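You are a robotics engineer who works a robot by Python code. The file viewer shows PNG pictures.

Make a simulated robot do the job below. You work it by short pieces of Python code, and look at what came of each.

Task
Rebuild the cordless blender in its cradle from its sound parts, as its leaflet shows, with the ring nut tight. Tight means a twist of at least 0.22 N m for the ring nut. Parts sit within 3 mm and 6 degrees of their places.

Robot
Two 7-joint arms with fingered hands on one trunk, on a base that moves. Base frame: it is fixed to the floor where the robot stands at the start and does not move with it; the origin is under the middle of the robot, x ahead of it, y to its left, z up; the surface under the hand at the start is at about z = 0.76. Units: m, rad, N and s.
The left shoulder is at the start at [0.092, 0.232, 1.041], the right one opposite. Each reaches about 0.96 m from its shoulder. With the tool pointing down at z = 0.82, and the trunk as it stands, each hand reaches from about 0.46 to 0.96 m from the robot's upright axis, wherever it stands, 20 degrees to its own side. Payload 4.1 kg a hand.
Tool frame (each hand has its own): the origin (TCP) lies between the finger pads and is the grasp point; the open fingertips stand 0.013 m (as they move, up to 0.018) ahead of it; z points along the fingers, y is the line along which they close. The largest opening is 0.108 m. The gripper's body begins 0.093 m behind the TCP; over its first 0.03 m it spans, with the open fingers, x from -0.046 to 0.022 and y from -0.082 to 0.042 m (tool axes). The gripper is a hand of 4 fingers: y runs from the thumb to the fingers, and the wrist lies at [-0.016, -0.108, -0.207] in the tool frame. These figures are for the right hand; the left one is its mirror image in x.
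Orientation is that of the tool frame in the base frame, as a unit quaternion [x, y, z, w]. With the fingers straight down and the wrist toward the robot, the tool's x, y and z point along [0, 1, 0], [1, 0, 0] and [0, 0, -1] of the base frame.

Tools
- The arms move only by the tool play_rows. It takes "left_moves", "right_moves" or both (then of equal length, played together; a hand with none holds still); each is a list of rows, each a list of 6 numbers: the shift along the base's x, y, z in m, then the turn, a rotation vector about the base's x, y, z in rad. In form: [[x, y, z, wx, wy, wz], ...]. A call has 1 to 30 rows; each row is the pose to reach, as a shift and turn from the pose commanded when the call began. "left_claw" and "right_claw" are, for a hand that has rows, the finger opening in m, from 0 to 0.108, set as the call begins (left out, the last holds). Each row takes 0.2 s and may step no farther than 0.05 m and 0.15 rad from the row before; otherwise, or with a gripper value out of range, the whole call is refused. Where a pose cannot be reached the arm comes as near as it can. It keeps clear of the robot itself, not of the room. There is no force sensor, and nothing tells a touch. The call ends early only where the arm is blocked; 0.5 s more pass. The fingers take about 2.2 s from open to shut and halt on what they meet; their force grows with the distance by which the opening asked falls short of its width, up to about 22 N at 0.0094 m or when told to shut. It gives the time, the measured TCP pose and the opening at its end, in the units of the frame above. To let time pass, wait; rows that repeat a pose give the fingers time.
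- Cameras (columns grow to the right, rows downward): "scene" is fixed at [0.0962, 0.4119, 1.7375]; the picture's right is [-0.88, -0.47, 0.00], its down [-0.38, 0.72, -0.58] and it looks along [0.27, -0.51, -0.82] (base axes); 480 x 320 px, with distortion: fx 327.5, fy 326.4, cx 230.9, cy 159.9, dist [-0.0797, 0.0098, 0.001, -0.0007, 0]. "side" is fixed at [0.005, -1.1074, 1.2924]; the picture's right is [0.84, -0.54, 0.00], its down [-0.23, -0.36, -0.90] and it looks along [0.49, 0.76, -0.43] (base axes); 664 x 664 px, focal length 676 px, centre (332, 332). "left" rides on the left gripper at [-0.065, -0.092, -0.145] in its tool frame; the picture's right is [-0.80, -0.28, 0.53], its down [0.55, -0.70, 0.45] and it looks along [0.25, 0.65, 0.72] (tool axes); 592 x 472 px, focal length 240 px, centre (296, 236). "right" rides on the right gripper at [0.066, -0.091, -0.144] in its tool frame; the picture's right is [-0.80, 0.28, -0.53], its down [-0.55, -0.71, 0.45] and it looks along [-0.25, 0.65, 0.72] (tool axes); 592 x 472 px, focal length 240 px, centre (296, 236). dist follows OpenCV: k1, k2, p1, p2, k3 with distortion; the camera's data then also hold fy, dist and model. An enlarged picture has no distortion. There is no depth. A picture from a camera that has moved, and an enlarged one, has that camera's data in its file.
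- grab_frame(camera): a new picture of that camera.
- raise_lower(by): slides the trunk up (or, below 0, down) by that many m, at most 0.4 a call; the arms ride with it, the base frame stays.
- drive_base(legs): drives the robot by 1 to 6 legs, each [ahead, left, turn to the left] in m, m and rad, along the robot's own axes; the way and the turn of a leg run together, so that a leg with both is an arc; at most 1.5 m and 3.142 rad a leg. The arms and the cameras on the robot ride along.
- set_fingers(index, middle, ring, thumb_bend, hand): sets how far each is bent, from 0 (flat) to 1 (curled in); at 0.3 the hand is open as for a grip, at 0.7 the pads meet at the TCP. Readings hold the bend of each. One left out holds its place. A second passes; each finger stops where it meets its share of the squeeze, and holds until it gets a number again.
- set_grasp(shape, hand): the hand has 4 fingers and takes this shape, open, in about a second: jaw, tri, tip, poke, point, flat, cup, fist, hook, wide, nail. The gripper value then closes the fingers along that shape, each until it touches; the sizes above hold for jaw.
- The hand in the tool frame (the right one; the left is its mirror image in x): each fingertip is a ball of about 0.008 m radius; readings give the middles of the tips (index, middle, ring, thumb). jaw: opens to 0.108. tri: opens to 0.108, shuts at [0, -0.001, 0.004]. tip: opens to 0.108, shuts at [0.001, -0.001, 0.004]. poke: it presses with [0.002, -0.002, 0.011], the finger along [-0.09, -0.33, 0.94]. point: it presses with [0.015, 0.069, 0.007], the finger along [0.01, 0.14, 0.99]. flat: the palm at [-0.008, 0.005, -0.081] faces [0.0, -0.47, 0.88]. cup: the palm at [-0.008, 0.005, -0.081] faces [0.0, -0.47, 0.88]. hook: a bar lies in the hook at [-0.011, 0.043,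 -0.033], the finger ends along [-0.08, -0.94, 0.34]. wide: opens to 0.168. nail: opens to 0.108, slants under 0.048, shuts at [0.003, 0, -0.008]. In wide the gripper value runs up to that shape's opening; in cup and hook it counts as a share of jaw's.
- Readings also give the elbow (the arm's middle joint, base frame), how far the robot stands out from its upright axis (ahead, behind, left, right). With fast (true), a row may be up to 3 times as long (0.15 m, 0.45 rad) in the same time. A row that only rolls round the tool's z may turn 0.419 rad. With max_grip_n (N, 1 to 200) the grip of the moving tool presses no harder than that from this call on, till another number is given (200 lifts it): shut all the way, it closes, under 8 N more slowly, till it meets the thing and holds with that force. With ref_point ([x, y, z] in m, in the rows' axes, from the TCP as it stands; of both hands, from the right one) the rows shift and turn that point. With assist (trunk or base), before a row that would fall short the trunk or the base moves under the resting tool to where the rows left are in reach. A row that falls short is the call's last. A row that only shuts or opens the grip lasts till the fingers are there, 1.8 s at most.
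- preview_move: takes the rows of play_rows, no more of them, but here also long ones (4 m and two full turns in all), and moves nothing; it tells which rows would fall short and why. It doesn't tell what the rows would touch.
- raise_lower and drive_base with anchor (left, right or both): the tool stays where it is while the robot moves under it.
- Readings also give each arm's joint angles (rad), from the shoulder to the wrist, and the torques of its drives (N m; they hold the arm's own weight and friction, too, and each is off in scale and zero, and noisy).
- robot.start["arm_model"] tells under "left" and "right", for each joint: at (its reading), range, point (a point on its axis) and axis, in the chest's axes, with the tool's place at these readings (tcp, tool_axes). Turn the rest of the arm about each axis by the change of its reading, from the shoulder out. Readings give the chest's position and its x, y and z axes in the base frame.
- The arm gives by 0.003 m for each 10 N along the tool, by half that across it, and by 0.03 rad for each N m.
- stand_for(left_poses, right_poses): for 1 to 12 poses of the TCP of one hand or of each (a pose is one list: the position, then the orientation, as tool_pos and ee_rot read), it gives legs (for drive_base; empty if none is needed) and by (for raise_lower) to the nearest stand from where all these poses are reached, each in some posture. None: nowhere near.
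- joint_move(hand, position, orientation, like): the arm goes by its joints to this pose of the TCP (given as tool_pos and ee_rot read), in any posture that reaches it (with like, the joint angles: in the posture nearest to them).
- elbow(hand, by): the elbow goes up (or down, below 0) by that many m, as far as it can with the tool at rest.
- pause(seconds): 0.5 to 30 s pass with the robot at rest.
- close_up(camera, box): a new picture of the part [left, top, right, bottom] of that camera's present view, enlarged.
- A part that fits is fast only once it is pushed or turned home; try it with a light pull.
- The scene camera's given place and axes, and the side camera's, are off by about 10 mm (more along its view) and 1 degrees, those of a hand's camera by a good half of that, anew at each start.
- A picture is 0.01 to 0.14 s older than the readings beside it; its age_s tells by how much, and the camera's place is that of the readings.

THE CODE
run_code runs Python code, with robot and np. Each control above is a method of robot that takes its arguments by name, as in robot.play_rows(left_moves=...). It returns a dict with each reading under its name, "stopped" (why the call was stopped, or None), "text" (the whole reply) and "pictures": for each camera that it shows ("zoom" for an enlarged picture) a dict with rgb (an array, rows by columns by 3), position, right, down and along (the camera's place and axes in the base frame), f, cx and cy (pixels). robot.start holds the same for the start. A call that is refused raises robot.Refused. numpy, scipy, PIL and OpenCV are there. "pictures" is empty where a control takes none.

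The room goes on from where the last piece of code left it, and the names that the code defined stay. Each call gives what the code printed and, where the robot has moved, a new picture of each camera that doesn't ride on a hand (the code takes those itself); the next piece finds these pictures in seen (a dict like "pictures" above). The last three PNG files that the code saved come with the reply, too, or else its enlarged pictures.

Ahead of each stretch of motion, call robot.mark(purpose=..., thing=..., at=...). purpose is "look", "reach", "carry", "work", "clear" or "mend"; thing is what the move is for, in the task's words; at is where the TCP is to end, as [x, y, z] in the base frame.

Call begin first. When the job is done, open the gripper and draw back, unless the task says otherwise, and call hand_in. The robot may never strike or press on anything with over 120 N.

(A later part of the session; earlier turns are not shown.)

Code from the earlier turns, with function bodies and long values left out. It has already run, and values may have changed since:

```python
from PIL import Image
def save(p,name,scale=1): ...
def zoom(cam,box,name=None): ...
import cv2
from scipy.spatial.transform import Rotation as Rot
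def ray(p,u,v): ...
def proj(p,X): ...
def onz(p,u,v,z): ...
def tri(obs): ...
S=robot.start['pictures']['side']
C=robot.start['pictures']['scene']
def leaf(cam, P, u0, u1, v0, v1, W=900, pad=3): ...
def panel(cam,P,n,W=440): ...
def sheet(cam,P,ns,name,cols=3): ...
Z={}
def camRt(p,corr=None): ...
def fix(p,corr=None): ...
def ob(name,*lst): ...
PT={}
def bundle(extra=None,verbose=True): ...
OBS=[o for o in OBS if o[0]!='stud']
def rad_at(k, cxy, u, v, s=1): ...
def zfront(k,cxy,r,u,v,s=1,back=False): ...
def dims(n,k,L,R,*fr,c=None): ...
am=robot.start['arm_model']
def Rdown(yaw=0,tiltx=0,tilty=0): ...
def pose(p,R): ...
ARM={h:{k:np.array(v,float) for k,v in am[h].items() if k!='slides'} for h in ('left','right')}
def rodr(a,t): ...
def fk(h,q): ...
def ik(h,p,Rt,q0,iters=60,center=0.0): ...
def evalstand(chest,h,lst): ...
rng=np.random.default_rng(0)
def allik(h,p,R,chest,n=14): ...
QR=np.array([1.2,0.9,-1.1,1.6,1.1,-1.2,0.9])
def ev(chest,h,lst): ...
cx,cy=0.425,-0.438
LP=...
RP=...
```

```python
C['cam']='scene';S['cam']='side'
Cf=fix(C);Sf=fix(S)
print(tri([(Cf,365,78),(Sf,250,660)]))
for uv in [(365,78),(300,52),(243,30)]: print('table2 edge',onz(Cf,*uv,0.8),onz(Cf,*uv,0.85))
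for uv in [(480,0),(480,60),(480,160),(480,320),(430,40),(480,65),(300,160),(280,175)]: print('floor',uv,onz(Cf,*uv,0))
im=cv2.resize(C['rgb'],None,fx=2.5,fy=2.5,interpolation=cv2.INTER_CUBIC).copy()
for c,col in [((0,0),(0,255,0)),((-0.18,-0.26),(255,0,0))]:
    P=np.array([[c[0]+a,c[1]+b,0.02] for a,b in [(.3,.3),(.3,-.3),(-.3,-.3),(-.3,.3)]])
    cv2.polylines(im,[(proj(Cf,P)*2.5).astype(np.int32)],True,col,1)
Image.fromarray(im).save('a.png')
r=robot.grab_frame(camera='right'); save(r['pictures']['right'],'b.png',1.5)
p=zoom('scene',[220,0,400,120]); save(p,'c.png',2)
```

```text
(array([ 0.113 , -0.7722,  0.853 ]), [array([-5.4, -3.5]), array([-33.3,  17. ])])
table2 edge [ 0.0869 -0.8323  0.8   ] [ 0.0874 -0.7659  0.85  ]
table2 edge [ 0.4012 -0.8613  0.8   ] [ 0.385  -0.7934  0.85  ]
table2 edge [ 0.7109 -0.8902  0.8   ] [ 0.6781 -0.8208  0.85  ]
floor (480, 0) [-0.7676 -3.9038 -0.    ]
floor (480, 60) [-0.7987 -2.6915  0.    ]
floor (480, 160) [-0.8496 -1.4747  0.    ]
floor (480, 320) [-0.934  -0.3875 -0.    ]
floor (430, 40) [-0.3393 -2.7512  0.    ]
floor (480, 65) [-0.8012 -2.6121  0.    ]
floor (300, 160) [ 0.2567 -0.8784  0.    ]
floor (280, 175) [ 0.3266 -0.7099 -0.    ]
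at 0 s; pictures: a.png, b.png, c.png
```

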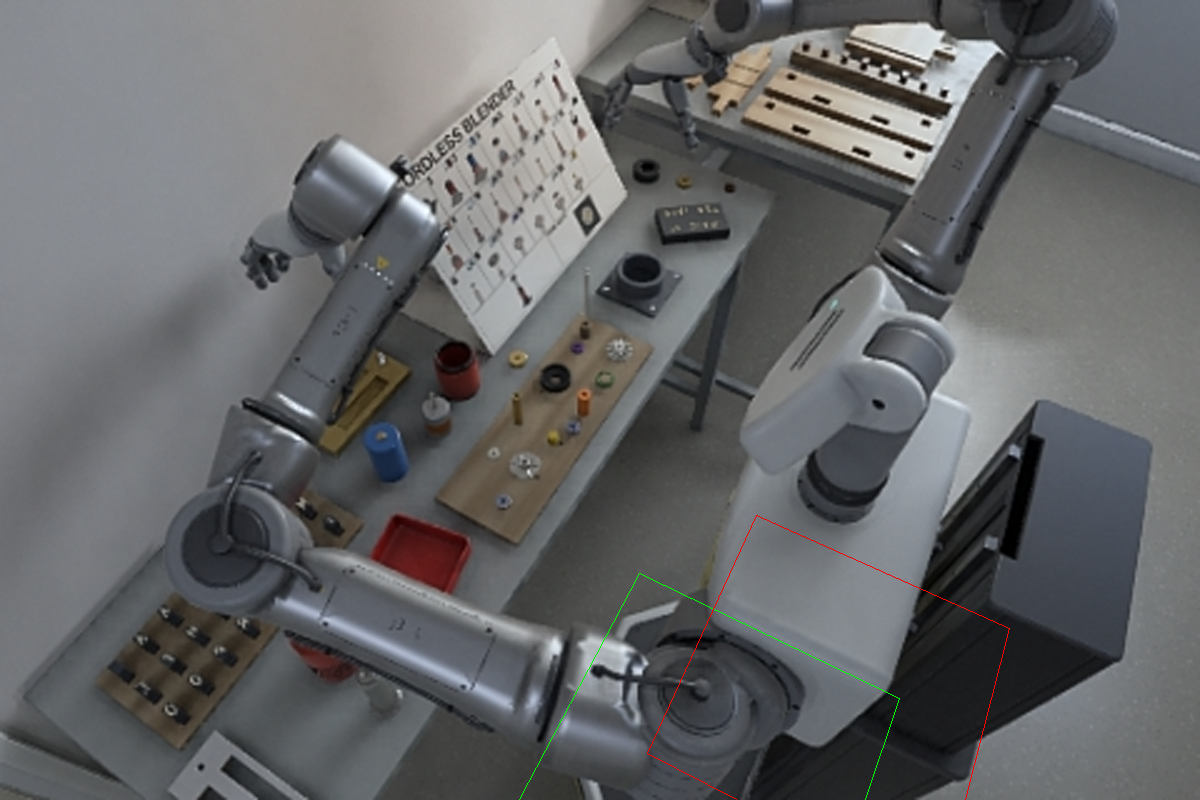

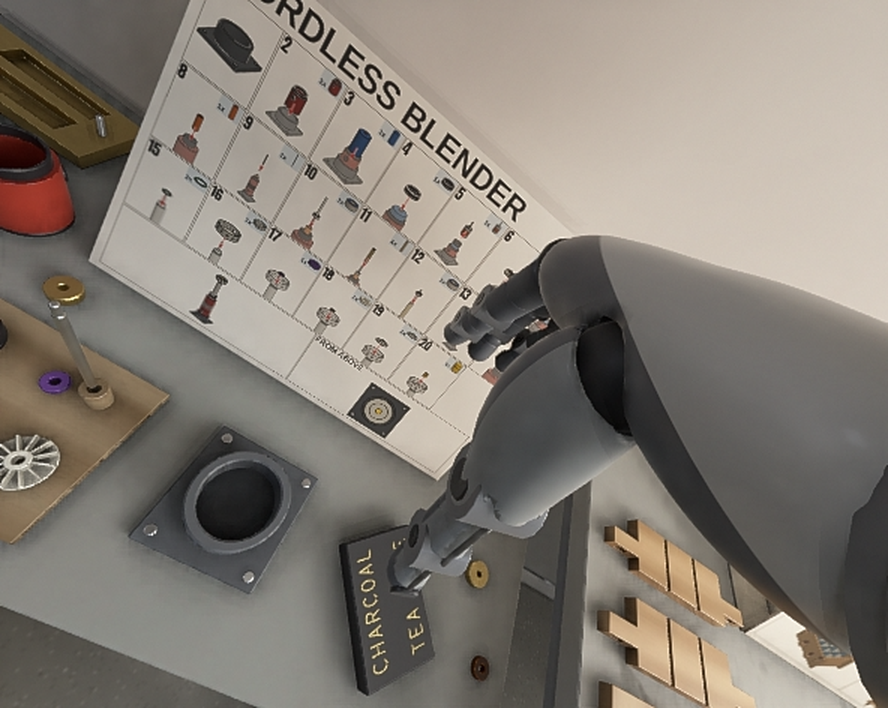

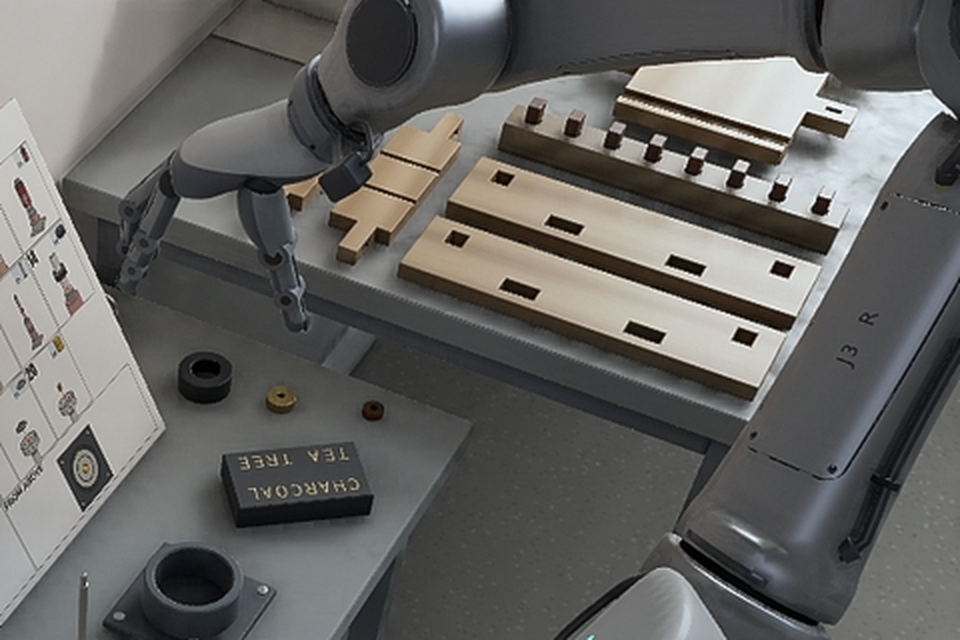

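```python
from scipy.spatial.transform import Slerp
ST=dict(robot.start)
def upd(r):
    global ST
    if 'left_tool_pos' in r: ST=dict(r)
    if r.get('stopped'): print('STOPPED:',r['stopped'])
    return r
def cur(h): return np.array(ST[h+'_tool_pos'],float),Rot.from_quat(ST[h+'_ee_rot']).as_matrix()
def ypr(R):
    M=R@Rdown(0).T; return np.round(Rot.from_matrix(M).as_euler('ZYX',degrees=True),2)
def show(h):
    p,R=cur(h); print(h,'t',ST['t'],p,'ypr',ypr(R),'w',ST[h+'_width'],ST[h+'_shape'],'q',np.round(ST[h+'_joint angles'],2),'elb',ST[h+'_elbow'])
def dense(p0,R0_,wps,blend=0.04):
    P=[np.array(p0,float)]+[np.array(w[0],float) for w in wps]; Rs=[R0_]
    for w in wps: Rs.append(Rs[-1] if w[1] is None else w[1])
    sl=Slerp(np.arange(len(P)),Rot.from_matrix(np.array(Rs)))
    pts=[];ts=[]; a=P[0];ta=0
    for i in range(1,len(P)):
        L=np.linalg.norm(P[i]-P[i-1])
        if i<len(P)-1:
            L2=np.linalg.norm(P[i+1]-P[i]); b=wps[i-1][2] if len(wps[i-1])>2 else blend
            f1=min(b/max(L,1e-9),.5); f2=min(b/max(L2,1e-9),.5)
            e=P[i]+(P[i-1]-P[i])*f1; n=P[i]+(P[i+1]-P[i])*f2
            for s in np.linspace(0,1,80,endpoint=False): pts.append(a+(e-a)*s); ts.append(ta+(i-f1-ta)*s)
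            for s in np.linspace(0,1,40,endpoint=False):
                pts.append((1-s)**2*e+2*s*(1-s)*P[i]+s*s*n); ts.append((1-s)**2*(i-f1)+2*s*(1-s)*i+s*s*(i+f2))
            a=n;ta=i+f2
        else:
            for s in np.linspace(0,1,81): pts.append(a+(P[i]-a)*s); ts.append(ta+(i-ta)*s)
    return np.array(pts),sl(np.clip(ts,0,len(P)-1))
def mkrows(h,wps,v=0.04,w=0.12,v0=0.012,v1=0.006,acc=0.012,n=None,start=None,blend=0.04):
    p0,R0_=cur(h) if start is None else start
    pts,rs=dense(p0,R0_,wps,blend)
    ds=np.maximum(np.linalg.norm(np.diff(pts,axis=0),axis=1),(rs[1:]*rs[:-1].inv()).magnitude()*v/w)+1e-9
    s=np.r_[0,np.cumsum(ds)]; sm=(s[1:]+s[:-1])/2
    vel=np.minimum(v,np.minimum(np.sqrt(v0**2+2*acc*sm),np.sqrt(v1**2+2*acc*0.6*(s[-1]-sm))))
    T=np.r_[0,np.cumsum(ds/vel)]; N=max(int(np.ceil(T[-1])),1) if n is None else n
    tt=np.linspace(0,T[-1],N+1)[1:]; tt[-1]=T[-1]
    Pq=np.array([np.interp(tt,T,pts[:,k]) for k in range(3)]).T
    Rq=Slerp(T,rs)(np.clip(tt,0,T[-1]))
    return np.hstack([Pq-p0,(Rq*Rot.from_matrix(R0_).inv()).as_rotvec()]).tolist()
def play(h,rows,claw=None,grip=None,**kw):
    a={h+'_moves':[[float(x) for x in r] for r in rows]}
    if claw is not None: a[h+'_claw']=float(claw)
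    if grip is not None: a['max_grip_n']=float(grip)
    return upd(robot.play_rows(**a,**kw))
def go(h,wps,claw=None,grip=None,**kw):
    rows=mkrows(h,wps,**kw)
    if len(rows)>30: raise Exception('too many rows %d'%len(rows))
    r=play(h,rows,claw,grip); show(h); return r
def mark(purpose,thing,at): robot.mark(purpose=purpose,thing=thing,at=[round(float(a),4) for a in at])
NP=[0]
def pic(cam):
    p=robot.grab_frame(camera=cam)['pictures'][cam]; p['cam']=cam; p['pose']=cam+str(ST['t']); return p
def zm(cam,box):
    p=zoom(cam,[int(round(b)) for b in box]); p['cam']=cam; p['pose']=cam+str(ST['t']); return p
SIZE={'side':(664,664),'scene':(480,320),'left':(592,472),'right':(592,472)}
def zat(cam,X,half,base=None):
    # enlarged picture about a 3D point; half = half height in m
    b=fix(base if base is not None else (S if cam=='side' else C if cam=='scene' else pic(cam)))
    u,v=proj(b,X); d=(np.array(X)-b['position'])@b['along']; W,H=SIZE[cam]
    hh=max(b['f']*half/d,H/12); hw=hh*W/H
    u=np.clip(u,hw,W-hw); v=np.clip(v,hh,H-hh)
    return zm(cam,[u-hw,v-hh,u+hw,v+hh])
mark('reach','lower housing',(0.495,-0.29,1.12))
r=upd(robot.raise_lower(by=0.1))
r=upd(robot.drive_base(legs=[[-0.18,-0.26,0]])); print(r['text'])
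L1=pic('left'); save(L1,'a.png',1.5); R1=pic('right'); save(R1,'b.png',1.5)
```

```text
t: 4.5
left_tool_pos: [0.4931, -0.2875, 1.1226]
left_ee_rot: [0.706, 0.708, 0.0, -0.001]
left_width: 0.1076
left_shape: jaw
left_bend: [0.3, 0.3, 0.3, 0.3]
left_fingertips: [[-0.009, 0.0616, 0.0038], [0.0092, 0.0618, 0.0041], [0.0279, 0.0624, -0.0004], [0.0075, -0.0607, 0.0017]]
left_joint angles: [1.665, 0.585, -1.044, 1.721, 1.127, -1.724, 1.391]
left_joint torques: [31.43, 12.08, 6.1, 0.19, -2.04, 0.82, -0.37]
left_elbow: [0.2828, 0.0403, 1.2094]
right_tool_pos: [0.2777, -0.7537, 1.1111]
right_ee_rot: [0.706, 0.708, 0.0, -0.001]
right_width: 0.1077
right_shape: jaw
right_bend: [0.3, 0.3, 0.3, 0.3]
right_fingertips: [[0.0093, 0.0607, 0.0041], [-0.0099, 0.0618, 0.0034], [-0.028, 0.062, -0.0006], [-0.0076, -0.0604, 0.0014]]
right_joint angles: [0.311, 2.567, -0.744, 1.97, -0.354, 0.517, 2.632]
right_joint torques: [6.66, 14.57, 5.66, -6.71, 1.18, -0.72, 0.04]
right_elbow: [-0.1536, -0.7245, 1.4216]
trunk travel left (down, up): [-0.622, 0.318]
robot x, y, heading: [-0.179, -0.2555, 0.0]
stands out: [0.756, 0.289, 0.357, 0.625]
chest position: [-0.1777, -0.2604, 1.1153]
chest axes: [[1.0, 0.002, -0.0034], [-0.002, 1.0, 0.0015], [0.0034, -0.0014, 1.0]]
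at 4 s; pictures: scene, side, a.png, b.png
```

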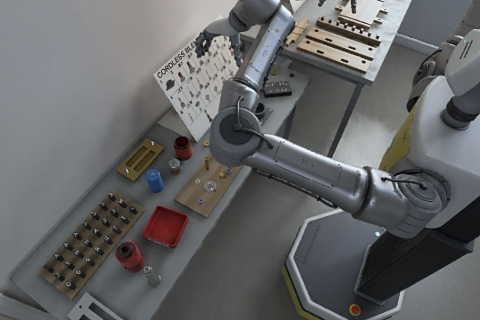

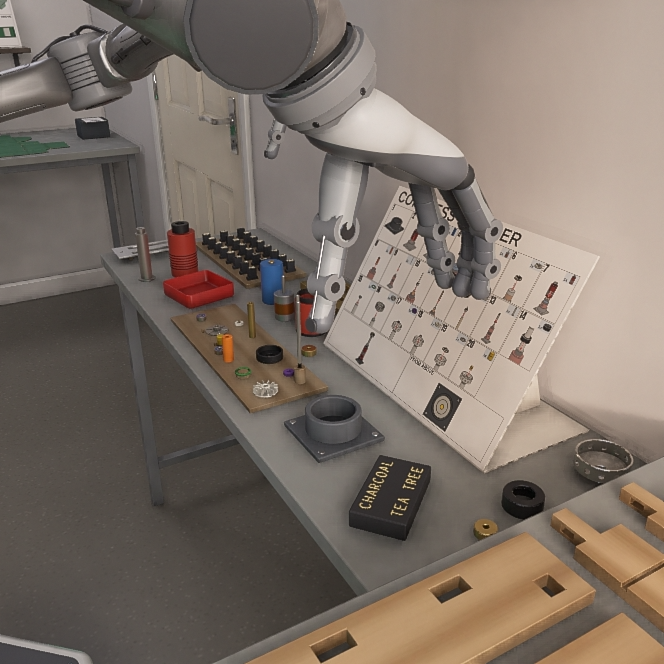

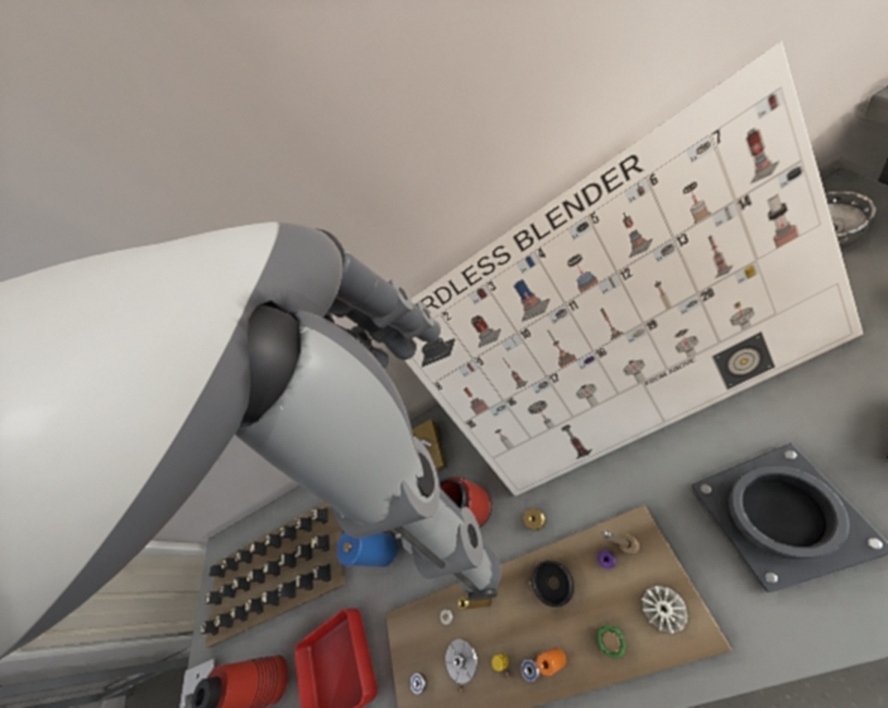

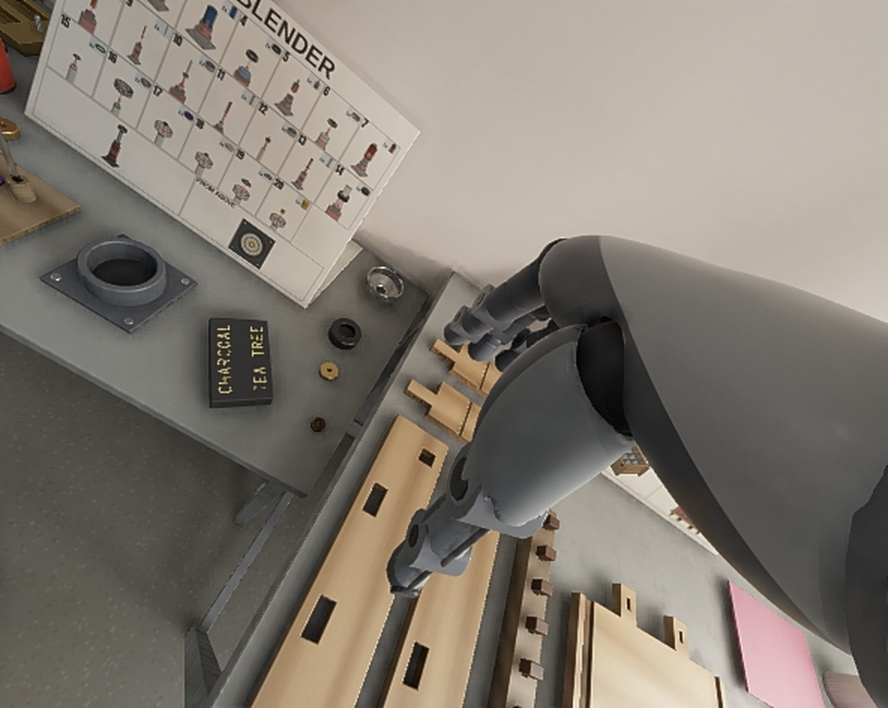

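```python
Z['l2']=zm('left',[455,280,592,400]); save(Z['l2'],'a.png',2)
Z['l3']=zm('left',[335,330,495,460]); save(Z['l3'],'b.png',2)
Z['l4']=zm('left',[215,345,385,472]); save(Z['l4'],'c.png',2)
for k in ['l2','l3','l4']:
    print(k,{n:np.round(proj(fix(Z[k]),X)*2).astype(int).tolist() for n,X in PT.items() if (0<proj(fix(Z[k]),X)).all() and (proj(fix(Z[k]),X)<[592,472]).all()})
```

```text
l2 {'scrA': [587, 840], 'scrB': [1144, 665], 'scrC': [693, 189], 'scrD': [243, 370]}
l3 {'bd1': [707, 57], 'bd2': [1129, 764], 'bearB': [144, 855], 'brass1': [166, 118], 'coup': [221, 826], 'fan': [801, 563], 'mount': [249, 430], 'opeg': [540, 717], 'seal': [521, 320], 'shaft': [504, 194]}
l4 {'batt': [122, 194], 'bd4': [304, 499], 'bearA': [444, 829], 'bearB': [964, 775], 'blade': [632, 730], 'brass1': [985, 68], 'cap': [817, 740], 'coup': [1037, 747], 'motor': [356, 141], 'mould': [185, 9], 'mount': [1064, 368], 'spacer': [652, 460], 'wpeg': [572, 523]}
at 4 s; pictures: a.png, b.png, c.png
```

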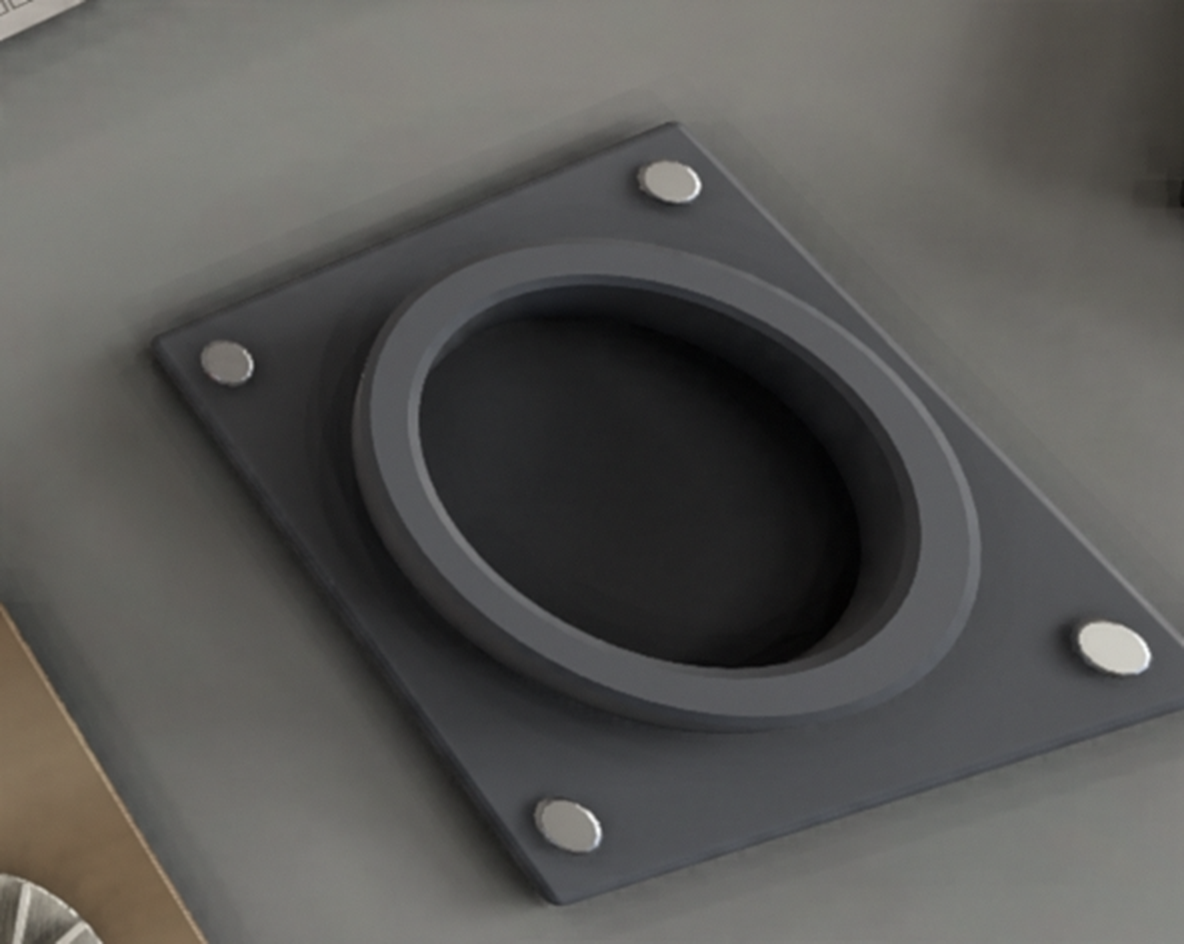

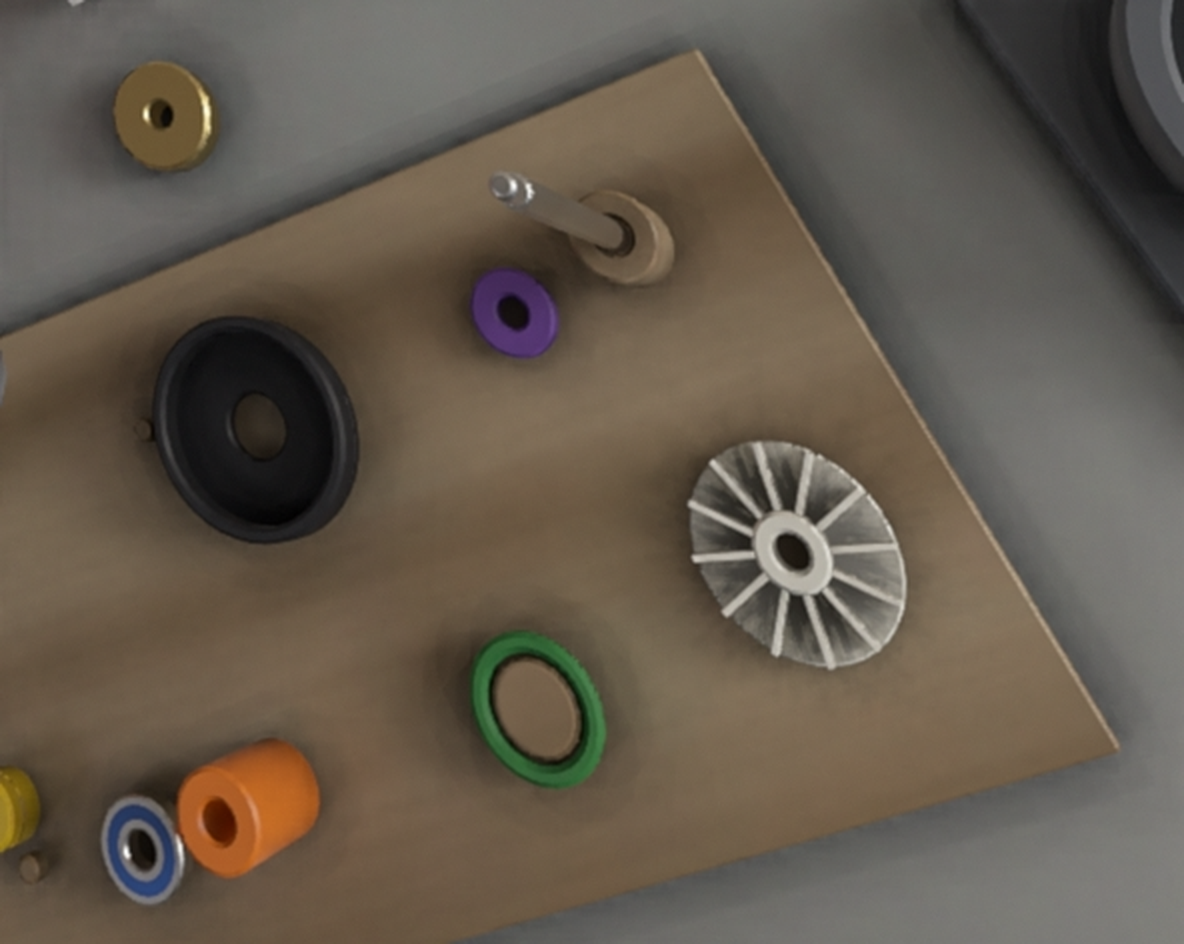

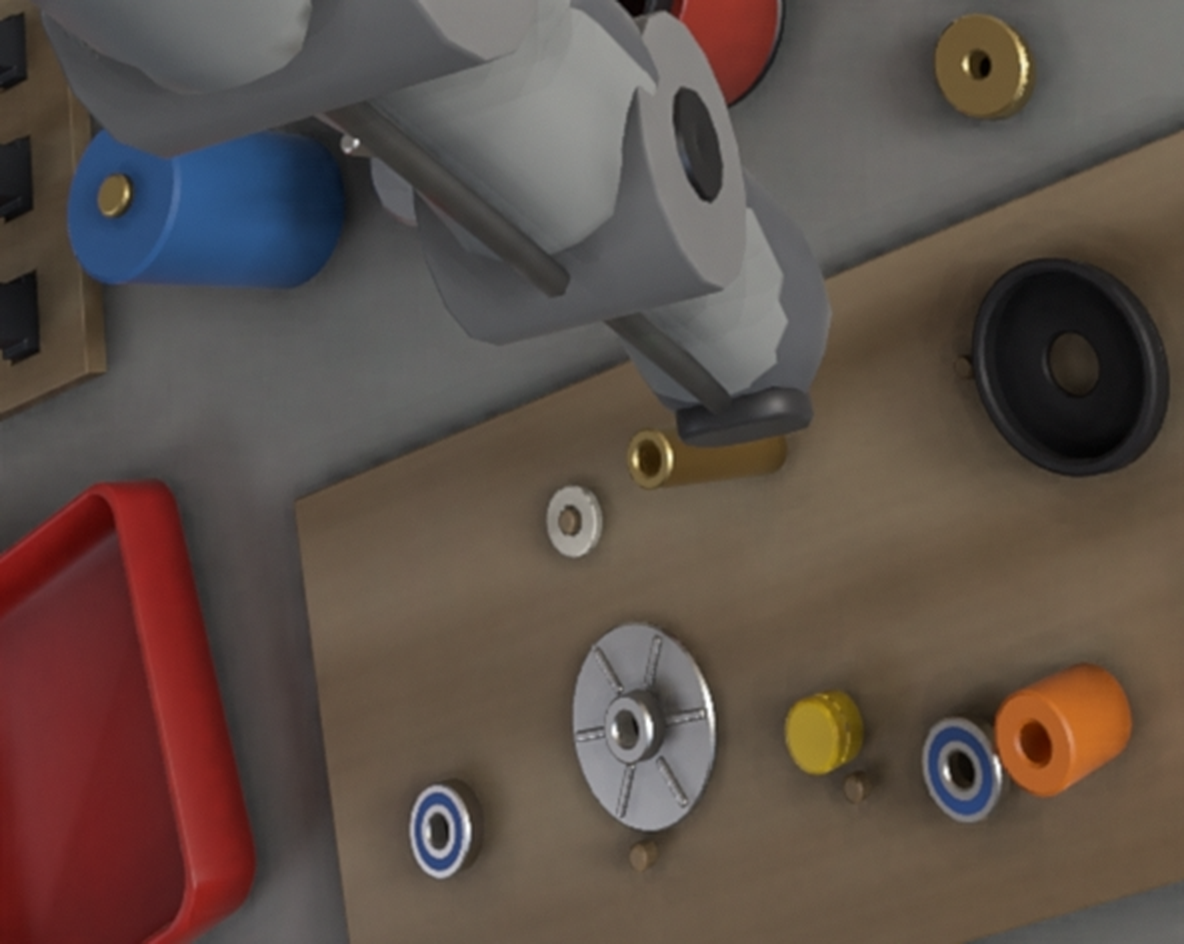

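```python
Z['r4']=zm('right',[0,115,140,230]); save(Z['r4'],'a.png',2)
Z['r5']=zm('right',[175,165,335,315]); save(Z['r5'],'b.png',2)
Z['c6']=zm('scene',[95,230,185,290]); save(Z['c6'],'c.png',2)
for k in ['r4','r5','c6']:
    print(k,{n:np.round(proj(fix(Z[k]),X)*2).astype(int).tolist() for n,X in PT.items() if (0<proj(fix(Z[k]),X)).all() and (proj(fix(Z[k]),X)<[592,472]).all()})
```

```text
r4 {'bd1': [436, 183], 'scrA': [306, 568], 'scrB': [705, 811], 'scrC': [1014, 594], 'scrD': [674, 371]}
r5 {'brass2': [367, 514], 'nut': [440, 350], 'rusty': [323, 739]}
c6 {'tube': [550, 412]}
at 4 s; pictures: a.png, b.png, c.png
```

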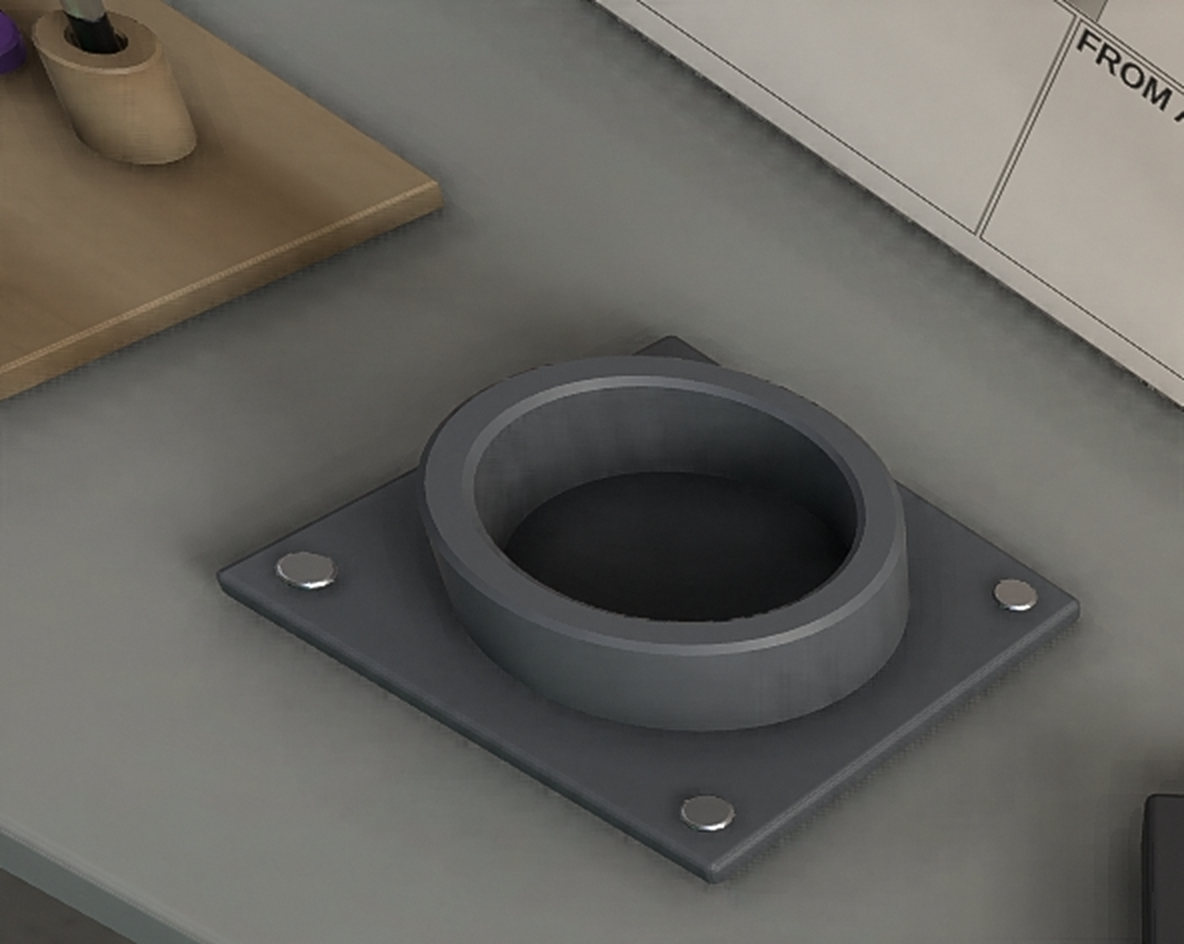

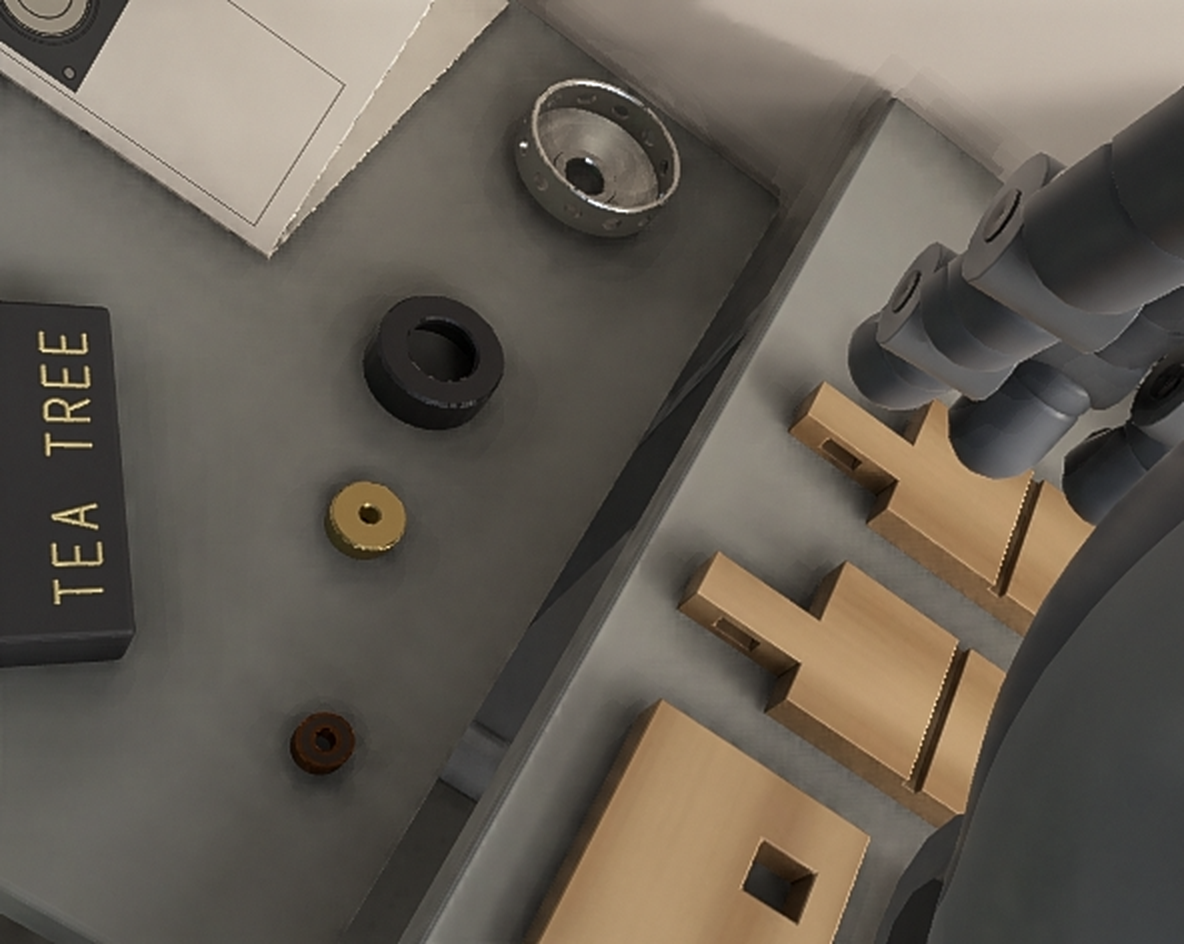

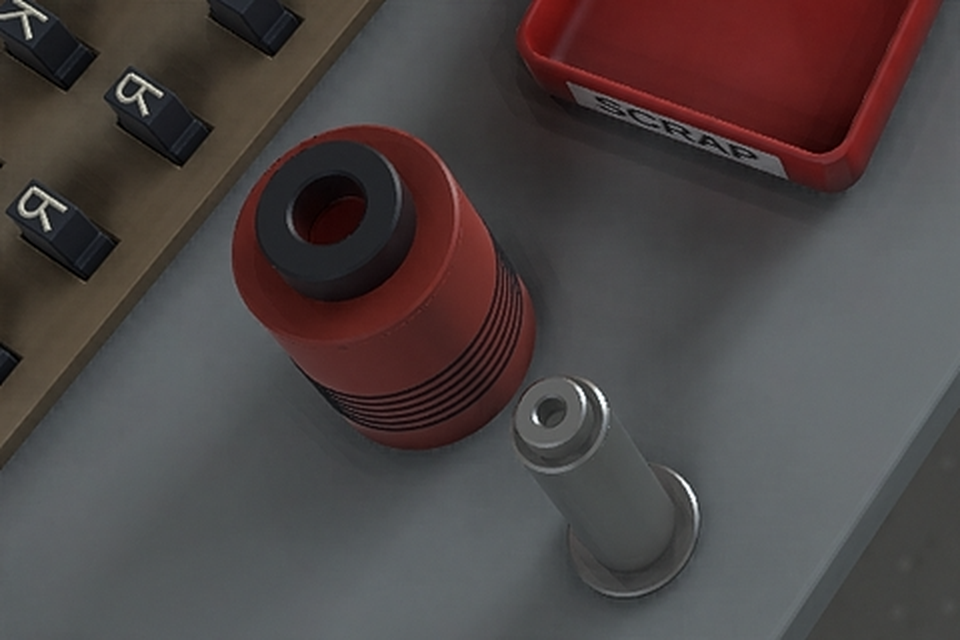

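```python
ob('scrA',('l2',569,825),('r4',307,569)); ob('scrB',('l2',1114,648),('r4',708,812)); ob('scrC',('l2',671,182),('r4',1016,594)); ob('scrD',('l2',227,362))
ob('bd1',('l3',699,50),('r4',438,183)); ob('bd2',('l3',1117,746)); ob('bd4',('l4',297,500))
ob('bearB',('l3',141,849),('l4',960,769)); ob('brass1',('l3',160,115),('l4',978,65)); ob('coup',('l3',218,822),('l4',1034,742))
ob('fan',('l3',793,552)); ob('opeg',('l3',536,708)); ob('seal',('l3',513,313)); ob('shaft',('l3',503,188)); ob('mount',('l3',252,427),('l4',1067,365))
ob('batt',('l4',113,195)); ob('bearA',('l4',438,831)); ob('blade',('l4',626,729)); ob('cap',('l4',812,735)); ob('spacer',('l4',650,459)); ob('wpeg',('l4',568,521))
ob('brass2',('r5',369,514)); ob('nut',('r5',441,350)); ob('rusty',('r5',325,739)); ob('tube',('c6',549,411))
ob('upper',('c6',328,207),('s4',404,105)); ob('guard',('r5',607,146),('s3',532,129))
ob('t2a',('r5',661,701),('s3',243,412)); ob('t2b',('r5',720,552),('s3',391,324))
s=bundle()
for n,v in PT.items(): print(n,v)
cr=np.mean([PT['scr'+a] for a in 'ABCD'],0); print(cr)
dims('upper','s4',(335,230),(496,230),(410,178),(432,418))
dims('upper','s4',(354,130),(457,130),(405,120),(407,166))
dims('guard','s3',(425,110),(638,150),(525,190))
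dims('batt','s5',(92,130),(229,130),(160,130),(165,359))
dims('lowh','s5',(303,400),(501,400),(402,365),(404,552))
dims('coup','s1',(317,350),(381,350),(345,294),(355,436))
```

```text
side [ 0.0037 -0.0013 -0.0028  0.0012 -0.0102  0.0035]
scene [ 0.0033  0.0002  0.0018 -0.0057  0.0036 -0.0074]
left [-0.0024  0.0036  0.0067 -0.0019  0.0123 -0.0025]
right [ 0.0031  0.0007  0.0001 -0.0092 -0.0051  0.0057]
left0 [ 0.02 -0.04  0.05  0.04 -0.19 -0.34]
left4.5 [-0.03  0.06 -0.03 -0.1   0.38  0.26]
right0 [ 0.03 -0.   -0.05  0.02 -0.32 -0.22]
right4.5 [-0.01  0.01  0.05 -0.18  0.18  0.36]
  big c1 mount [ 1.8 -2.8]
  big c5 lowh [ 1.5 -1.1]
rms 0.4223314104468939
batt [0.5761 0.0297 0.8475]
bd1 [ 0.4799 -0.3367  0.7698]
bd2 [ 0.3497 -0.3304  0.7697]
bd3 [0.3661 0.047  0.7696]
bd4 [0.4969 0.042  0.7697]
bearA [0.4119 0.006  0.7789]
bearB [ 0.386  -0.1404  0.7788]
blade [ 0.4161 -0.0576  0.7805]
brass1 [ 0.5187 -0.2121  0.7733]
brass2 [ 0.4618 -0.7015  0.7732]
cap [ 0.4013 -0.1102  0.786 ]
coup [ 0.3872 -0.1739  0.8144]
fan [ 0.3921 -0.2979  0.7802]
lowh [ 0.5699 -0.1349  0.8363]
motor [ 0.556  -0.057   0.8476]
mould [0.6528 0.0524 0.7806]
mount [ 0.4478 -0.2045  0.7846]
nut [ 0.5313 -0.6905  0.783 ]
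opeg [ 0.3842 -0.2356  0.7795]
rusty [ 0.3853 -0.7289  0.7702]
scrA [ 0.3852 -0.3957  0.7719]
scrB [ 0.3814 -0.4796  0.7718]
scrC [ 0.4654 -0.4833  0.7718]
scrD [ 0.4692 -0.3993  0.7719]
seal [ 0.4478 -0.2703  0.7763]
shaft [ 0.4516 -0.3009  0.9166]
spacer [ 0.4596 -0.1153  0.8365]
tube [0.4    0.292  0.8788]
wpeg [ 0.4622 -0.0529  0.7769]
guard [ 0.6613 -0.6993  0.7913]
t2a [ 0.4054 -0.7998  0.8673]
t2b [ 0.4615 -0.7973  0.8675]
upper [0.4829 0.2766 0.8798]
[ 0.4253 -0.4395  0.7719]
upper dia 59.8 z front [np.float64(0.8604), np.float64(0.7653)]
upper dia 37.8 z front [np.float64(0.8794), np.float64(0.8617)]
guard dia 67.3 z front [np.float64(0.7894)]
batt dia 44.9 z front [np.float64(0.8444), np.float64(0.7641)]
lowh dia 59.5 z front [np.float64(0.8255), np.float64(0.7649)]
coup dia 17.2 z front [np.float64(0.8144), np.float64(0.7712)]
at 4 s; pictures: none, as the robot has not moved
```

```python
c=PT['lowh']
X,e=tri([(fix(Z['s5']),505,370),(fix(Z['l1']),838/2,413/2)]); print(X,e,np.degrees(np.arctan2(X[1]-c[1],X[0]-c[0])),np.linalg.norm((X-c)[:2]))
for v in (340,402): print(rad_at('s5',c,503,v))
def circ(c,r,z=None,n=72,R=None):
    a=np.linspace(0,2*np.pi,n+1); c=np.array(c,float)
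    if z is not None: c=np.array([c[0],c[1],z])
    P=np.stack([np.cos(a)*r,np.sin(a)*r,0*a],1)
    return c+(P if R is None else P@R.T)
def overlay(p,curves,name=None,s=2,gain=1.0,pts=()):
    im=cv2.resize(np.clip(p['rgb']*float(gain),0,255).astype(np.uint8),None,fx=s,fy=s,interpolation=cv2.INTER_CUBIC).copy(); q=fix(p)
    cols=[(0,255,0),(255,255,0),(0,255,255),(255,0,255)]
    for i,cv_ in enumerate(curves):
        col=cols[0]
        if isinstance(cv_,tuple): cv_,ci=cv_; col=cols[ci]
        for u,v in proj(q,cv_)*s-0.5: cv2.circle(im,(int(round(u*16)),int(round(v*16))),14,col,-1,cv2.LINE_AA,4)
    for X in pts:
        u,v=proj(q,X)*s-0.5; cv2.drawMarker(im,(int(round(u)),int(round(v))),(255,0,255),cv2.MARKER_CROSS,12,1)
    if name: Image.fromarray(im).save(name)
    return im
overlay(Z['l1'],[circ(c,.026,c[2]),circ(c,.03,c[2]-.01),circ(c,.023,c[2]),circ(c,.03,.764)],'a.png',gain=1.4)
overlay(Z['s5'],[circ(c,.026,c[2]),circ(c,.03,c[2]-.01),circ(c,.023,c[2]),circ(c,.03,.764)],'b.png',s=1.5,gain=1.4)
chest=np.array(ST['chest position'])
for yaw in (0,15,30,45): print(yaw,ev(chest,'left',[((0.57,-0.135,0.82),Rdown(yaw)),((0.57,-0.135,0.92),Rdown(yaw))]))
```

```text
[ 0.6006 -0.1455  0.8078] [array([ 0.6, -0.1]), array([0.1, 0.4])] -19.20969715019149 0.03248395530367761
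(np.float64(0.031039157843746546), np.float64(0.820556611098946))
(np.float64(0.030838191459458868), np.float64(0.8003160400584752))
0 0.81 0.75
15 0.68 0.65
30 0.58 0.57
45 0.52 0.53
at 4 s; pictures: a.png, b.png
```

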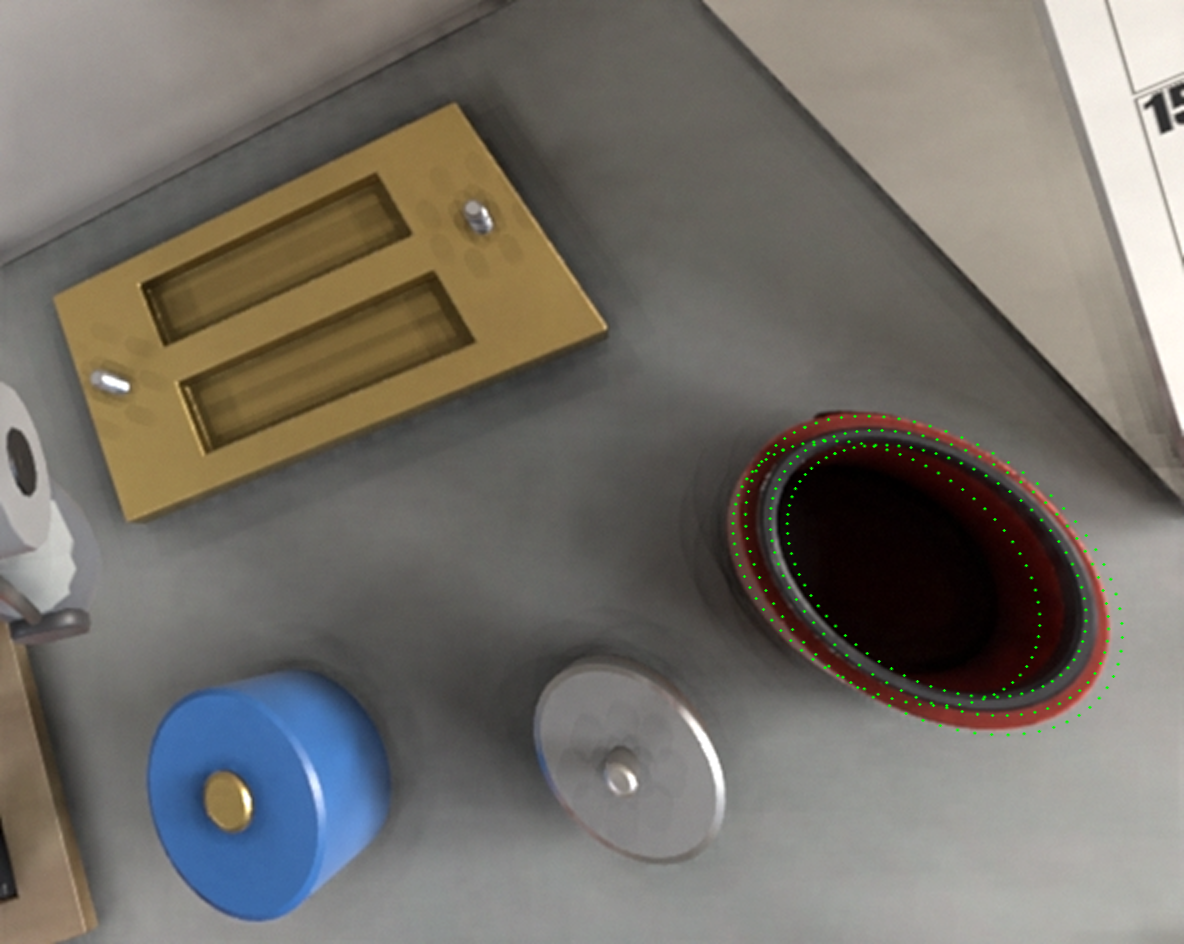

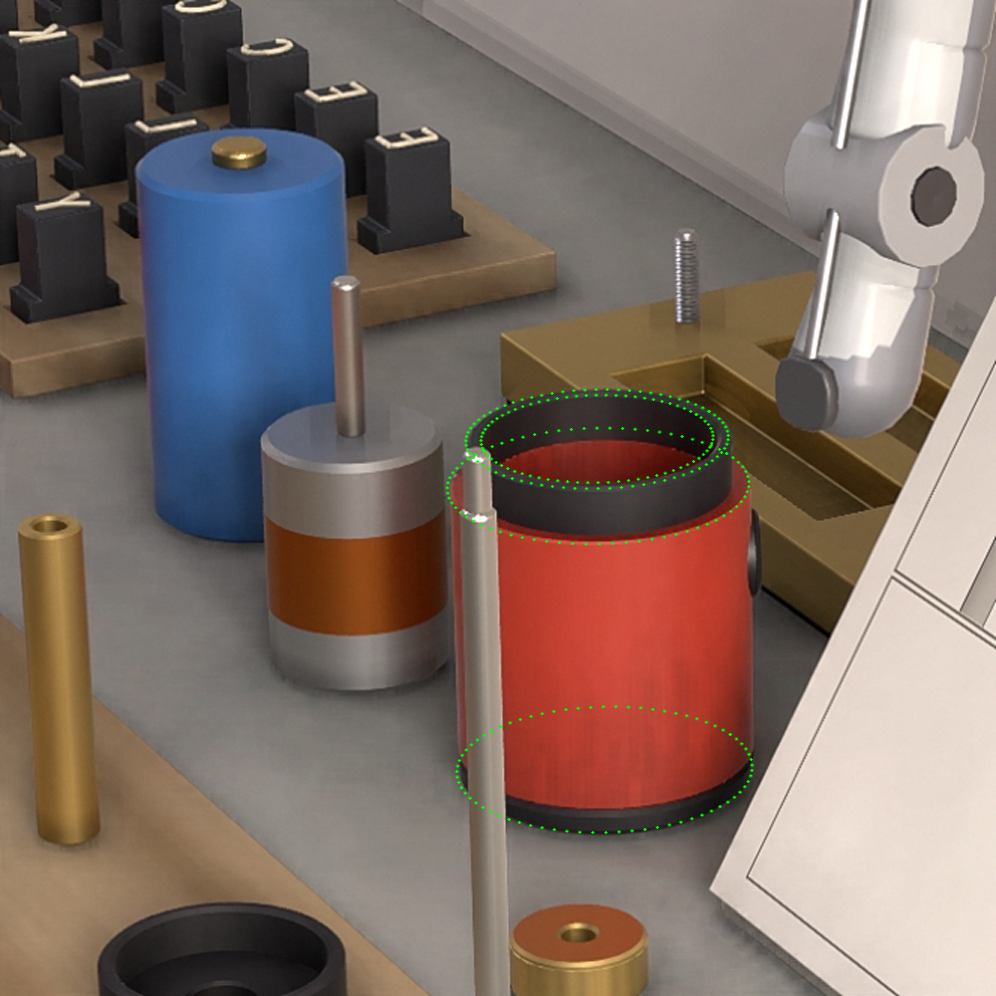

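```python
OBS=[o for o in OBS if o[0] not in('lowh','mount')]
def go2(wl,wr,lclaw=None,rclaw=None,grip=None,**kw):
    n=max(len(mkrows('left',wl,**kw)),len(mkrows('right',wr,**kw)))
    a=dict(left_moves=mkrows('left',wl,n=n,**kw),right_moves=mkrows('right',wr,n=n,**kw))
    if lclaw is not None: a['left_claw']=lclaw
    if rclaw is not None: a['right_claw']=rclaw
    if grip is not None: a['max_grip_n']=grip
    r=upd(robot.play_rows(**a)); show('left'); show('right'); return r
def prev(h,wps,**kw):
    r=robot.preview_move(**{h+'_moves':mkrows(h,wps,**kw)}); print(r['text'][:700])
lowh=np.array([0.5700,-0.1360,0.836])
wl=[((0.53,-0.16,1.02),Rdown(15)),((lowh[0],lowh[1],0.93),Rdown(25)),((lowh[0],lowh[1],0.875),Rdown(25))]
wr=[((0.52,-0.72,1.10),Rdown(0))]
prev('left',wl); prev('right',wr)
mark('reach','lower housing',wl[-1][0])
r=upd(robot.set_grasp(shape='tri',hand='left')); print(r['left_fingertips'])
r=go2(wl,wr,lclaw=0.086); print(r['left_fingertips'],r['left_bend'])
L2=pic('left'); save(L2,'a.png',2)
```

```text
every row is in reach
left fingertips at the last pose, as now bent (base frame): [[0.627, -0.116, 0.871], [0.62, -0.099, 0.871], [0.613, -0.082, 0.875], [0.51, -0.153, 0.873]]
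every row is in reach
right fingertips at the last pose, as now bent (base frame): [[0.579, -0.71, 1.097], [0.58, -0.729, 1.097], [0.58, -0.747, 1.101], [0.457, -0.726, 1.099]]
[[-0.0105, 0.061, 0.0041], [0.0092, 0.0618, 0.0041], [0.027, -0.0083, -0.0546], [0.0075, -0.0607, 0.0017]]
left t 8.8 [ 0.5686 -0.1329  0.8762] ypr [24.91  0.22  0.13] w 0.088 tri q [ 1.28  0.68 -1.26  1.65  0.78 -1.56  1.66] elb [0.2625, 0.1166, 1.0701]
right t 8.8 [ 0.5172 -0.7179  1.1019] ypr [0.16 0.08 0.08] w 0.1077 jaw q [-0.78  2.56  0.35  1.2  -0.44  0.69  2.89] elb [0.0691, -0.7253, 1.3581]
[[-0.008, 0.0507, 0.005], [0.0094, 0.0503, 0.0035], [0.027, -0.0065, -0.0595], [0.0071, -0.0508, 0.0033]] [0.38, 0.39, 0.95, 0.37]
at 9 s; pictures: scene, side, a.png
```

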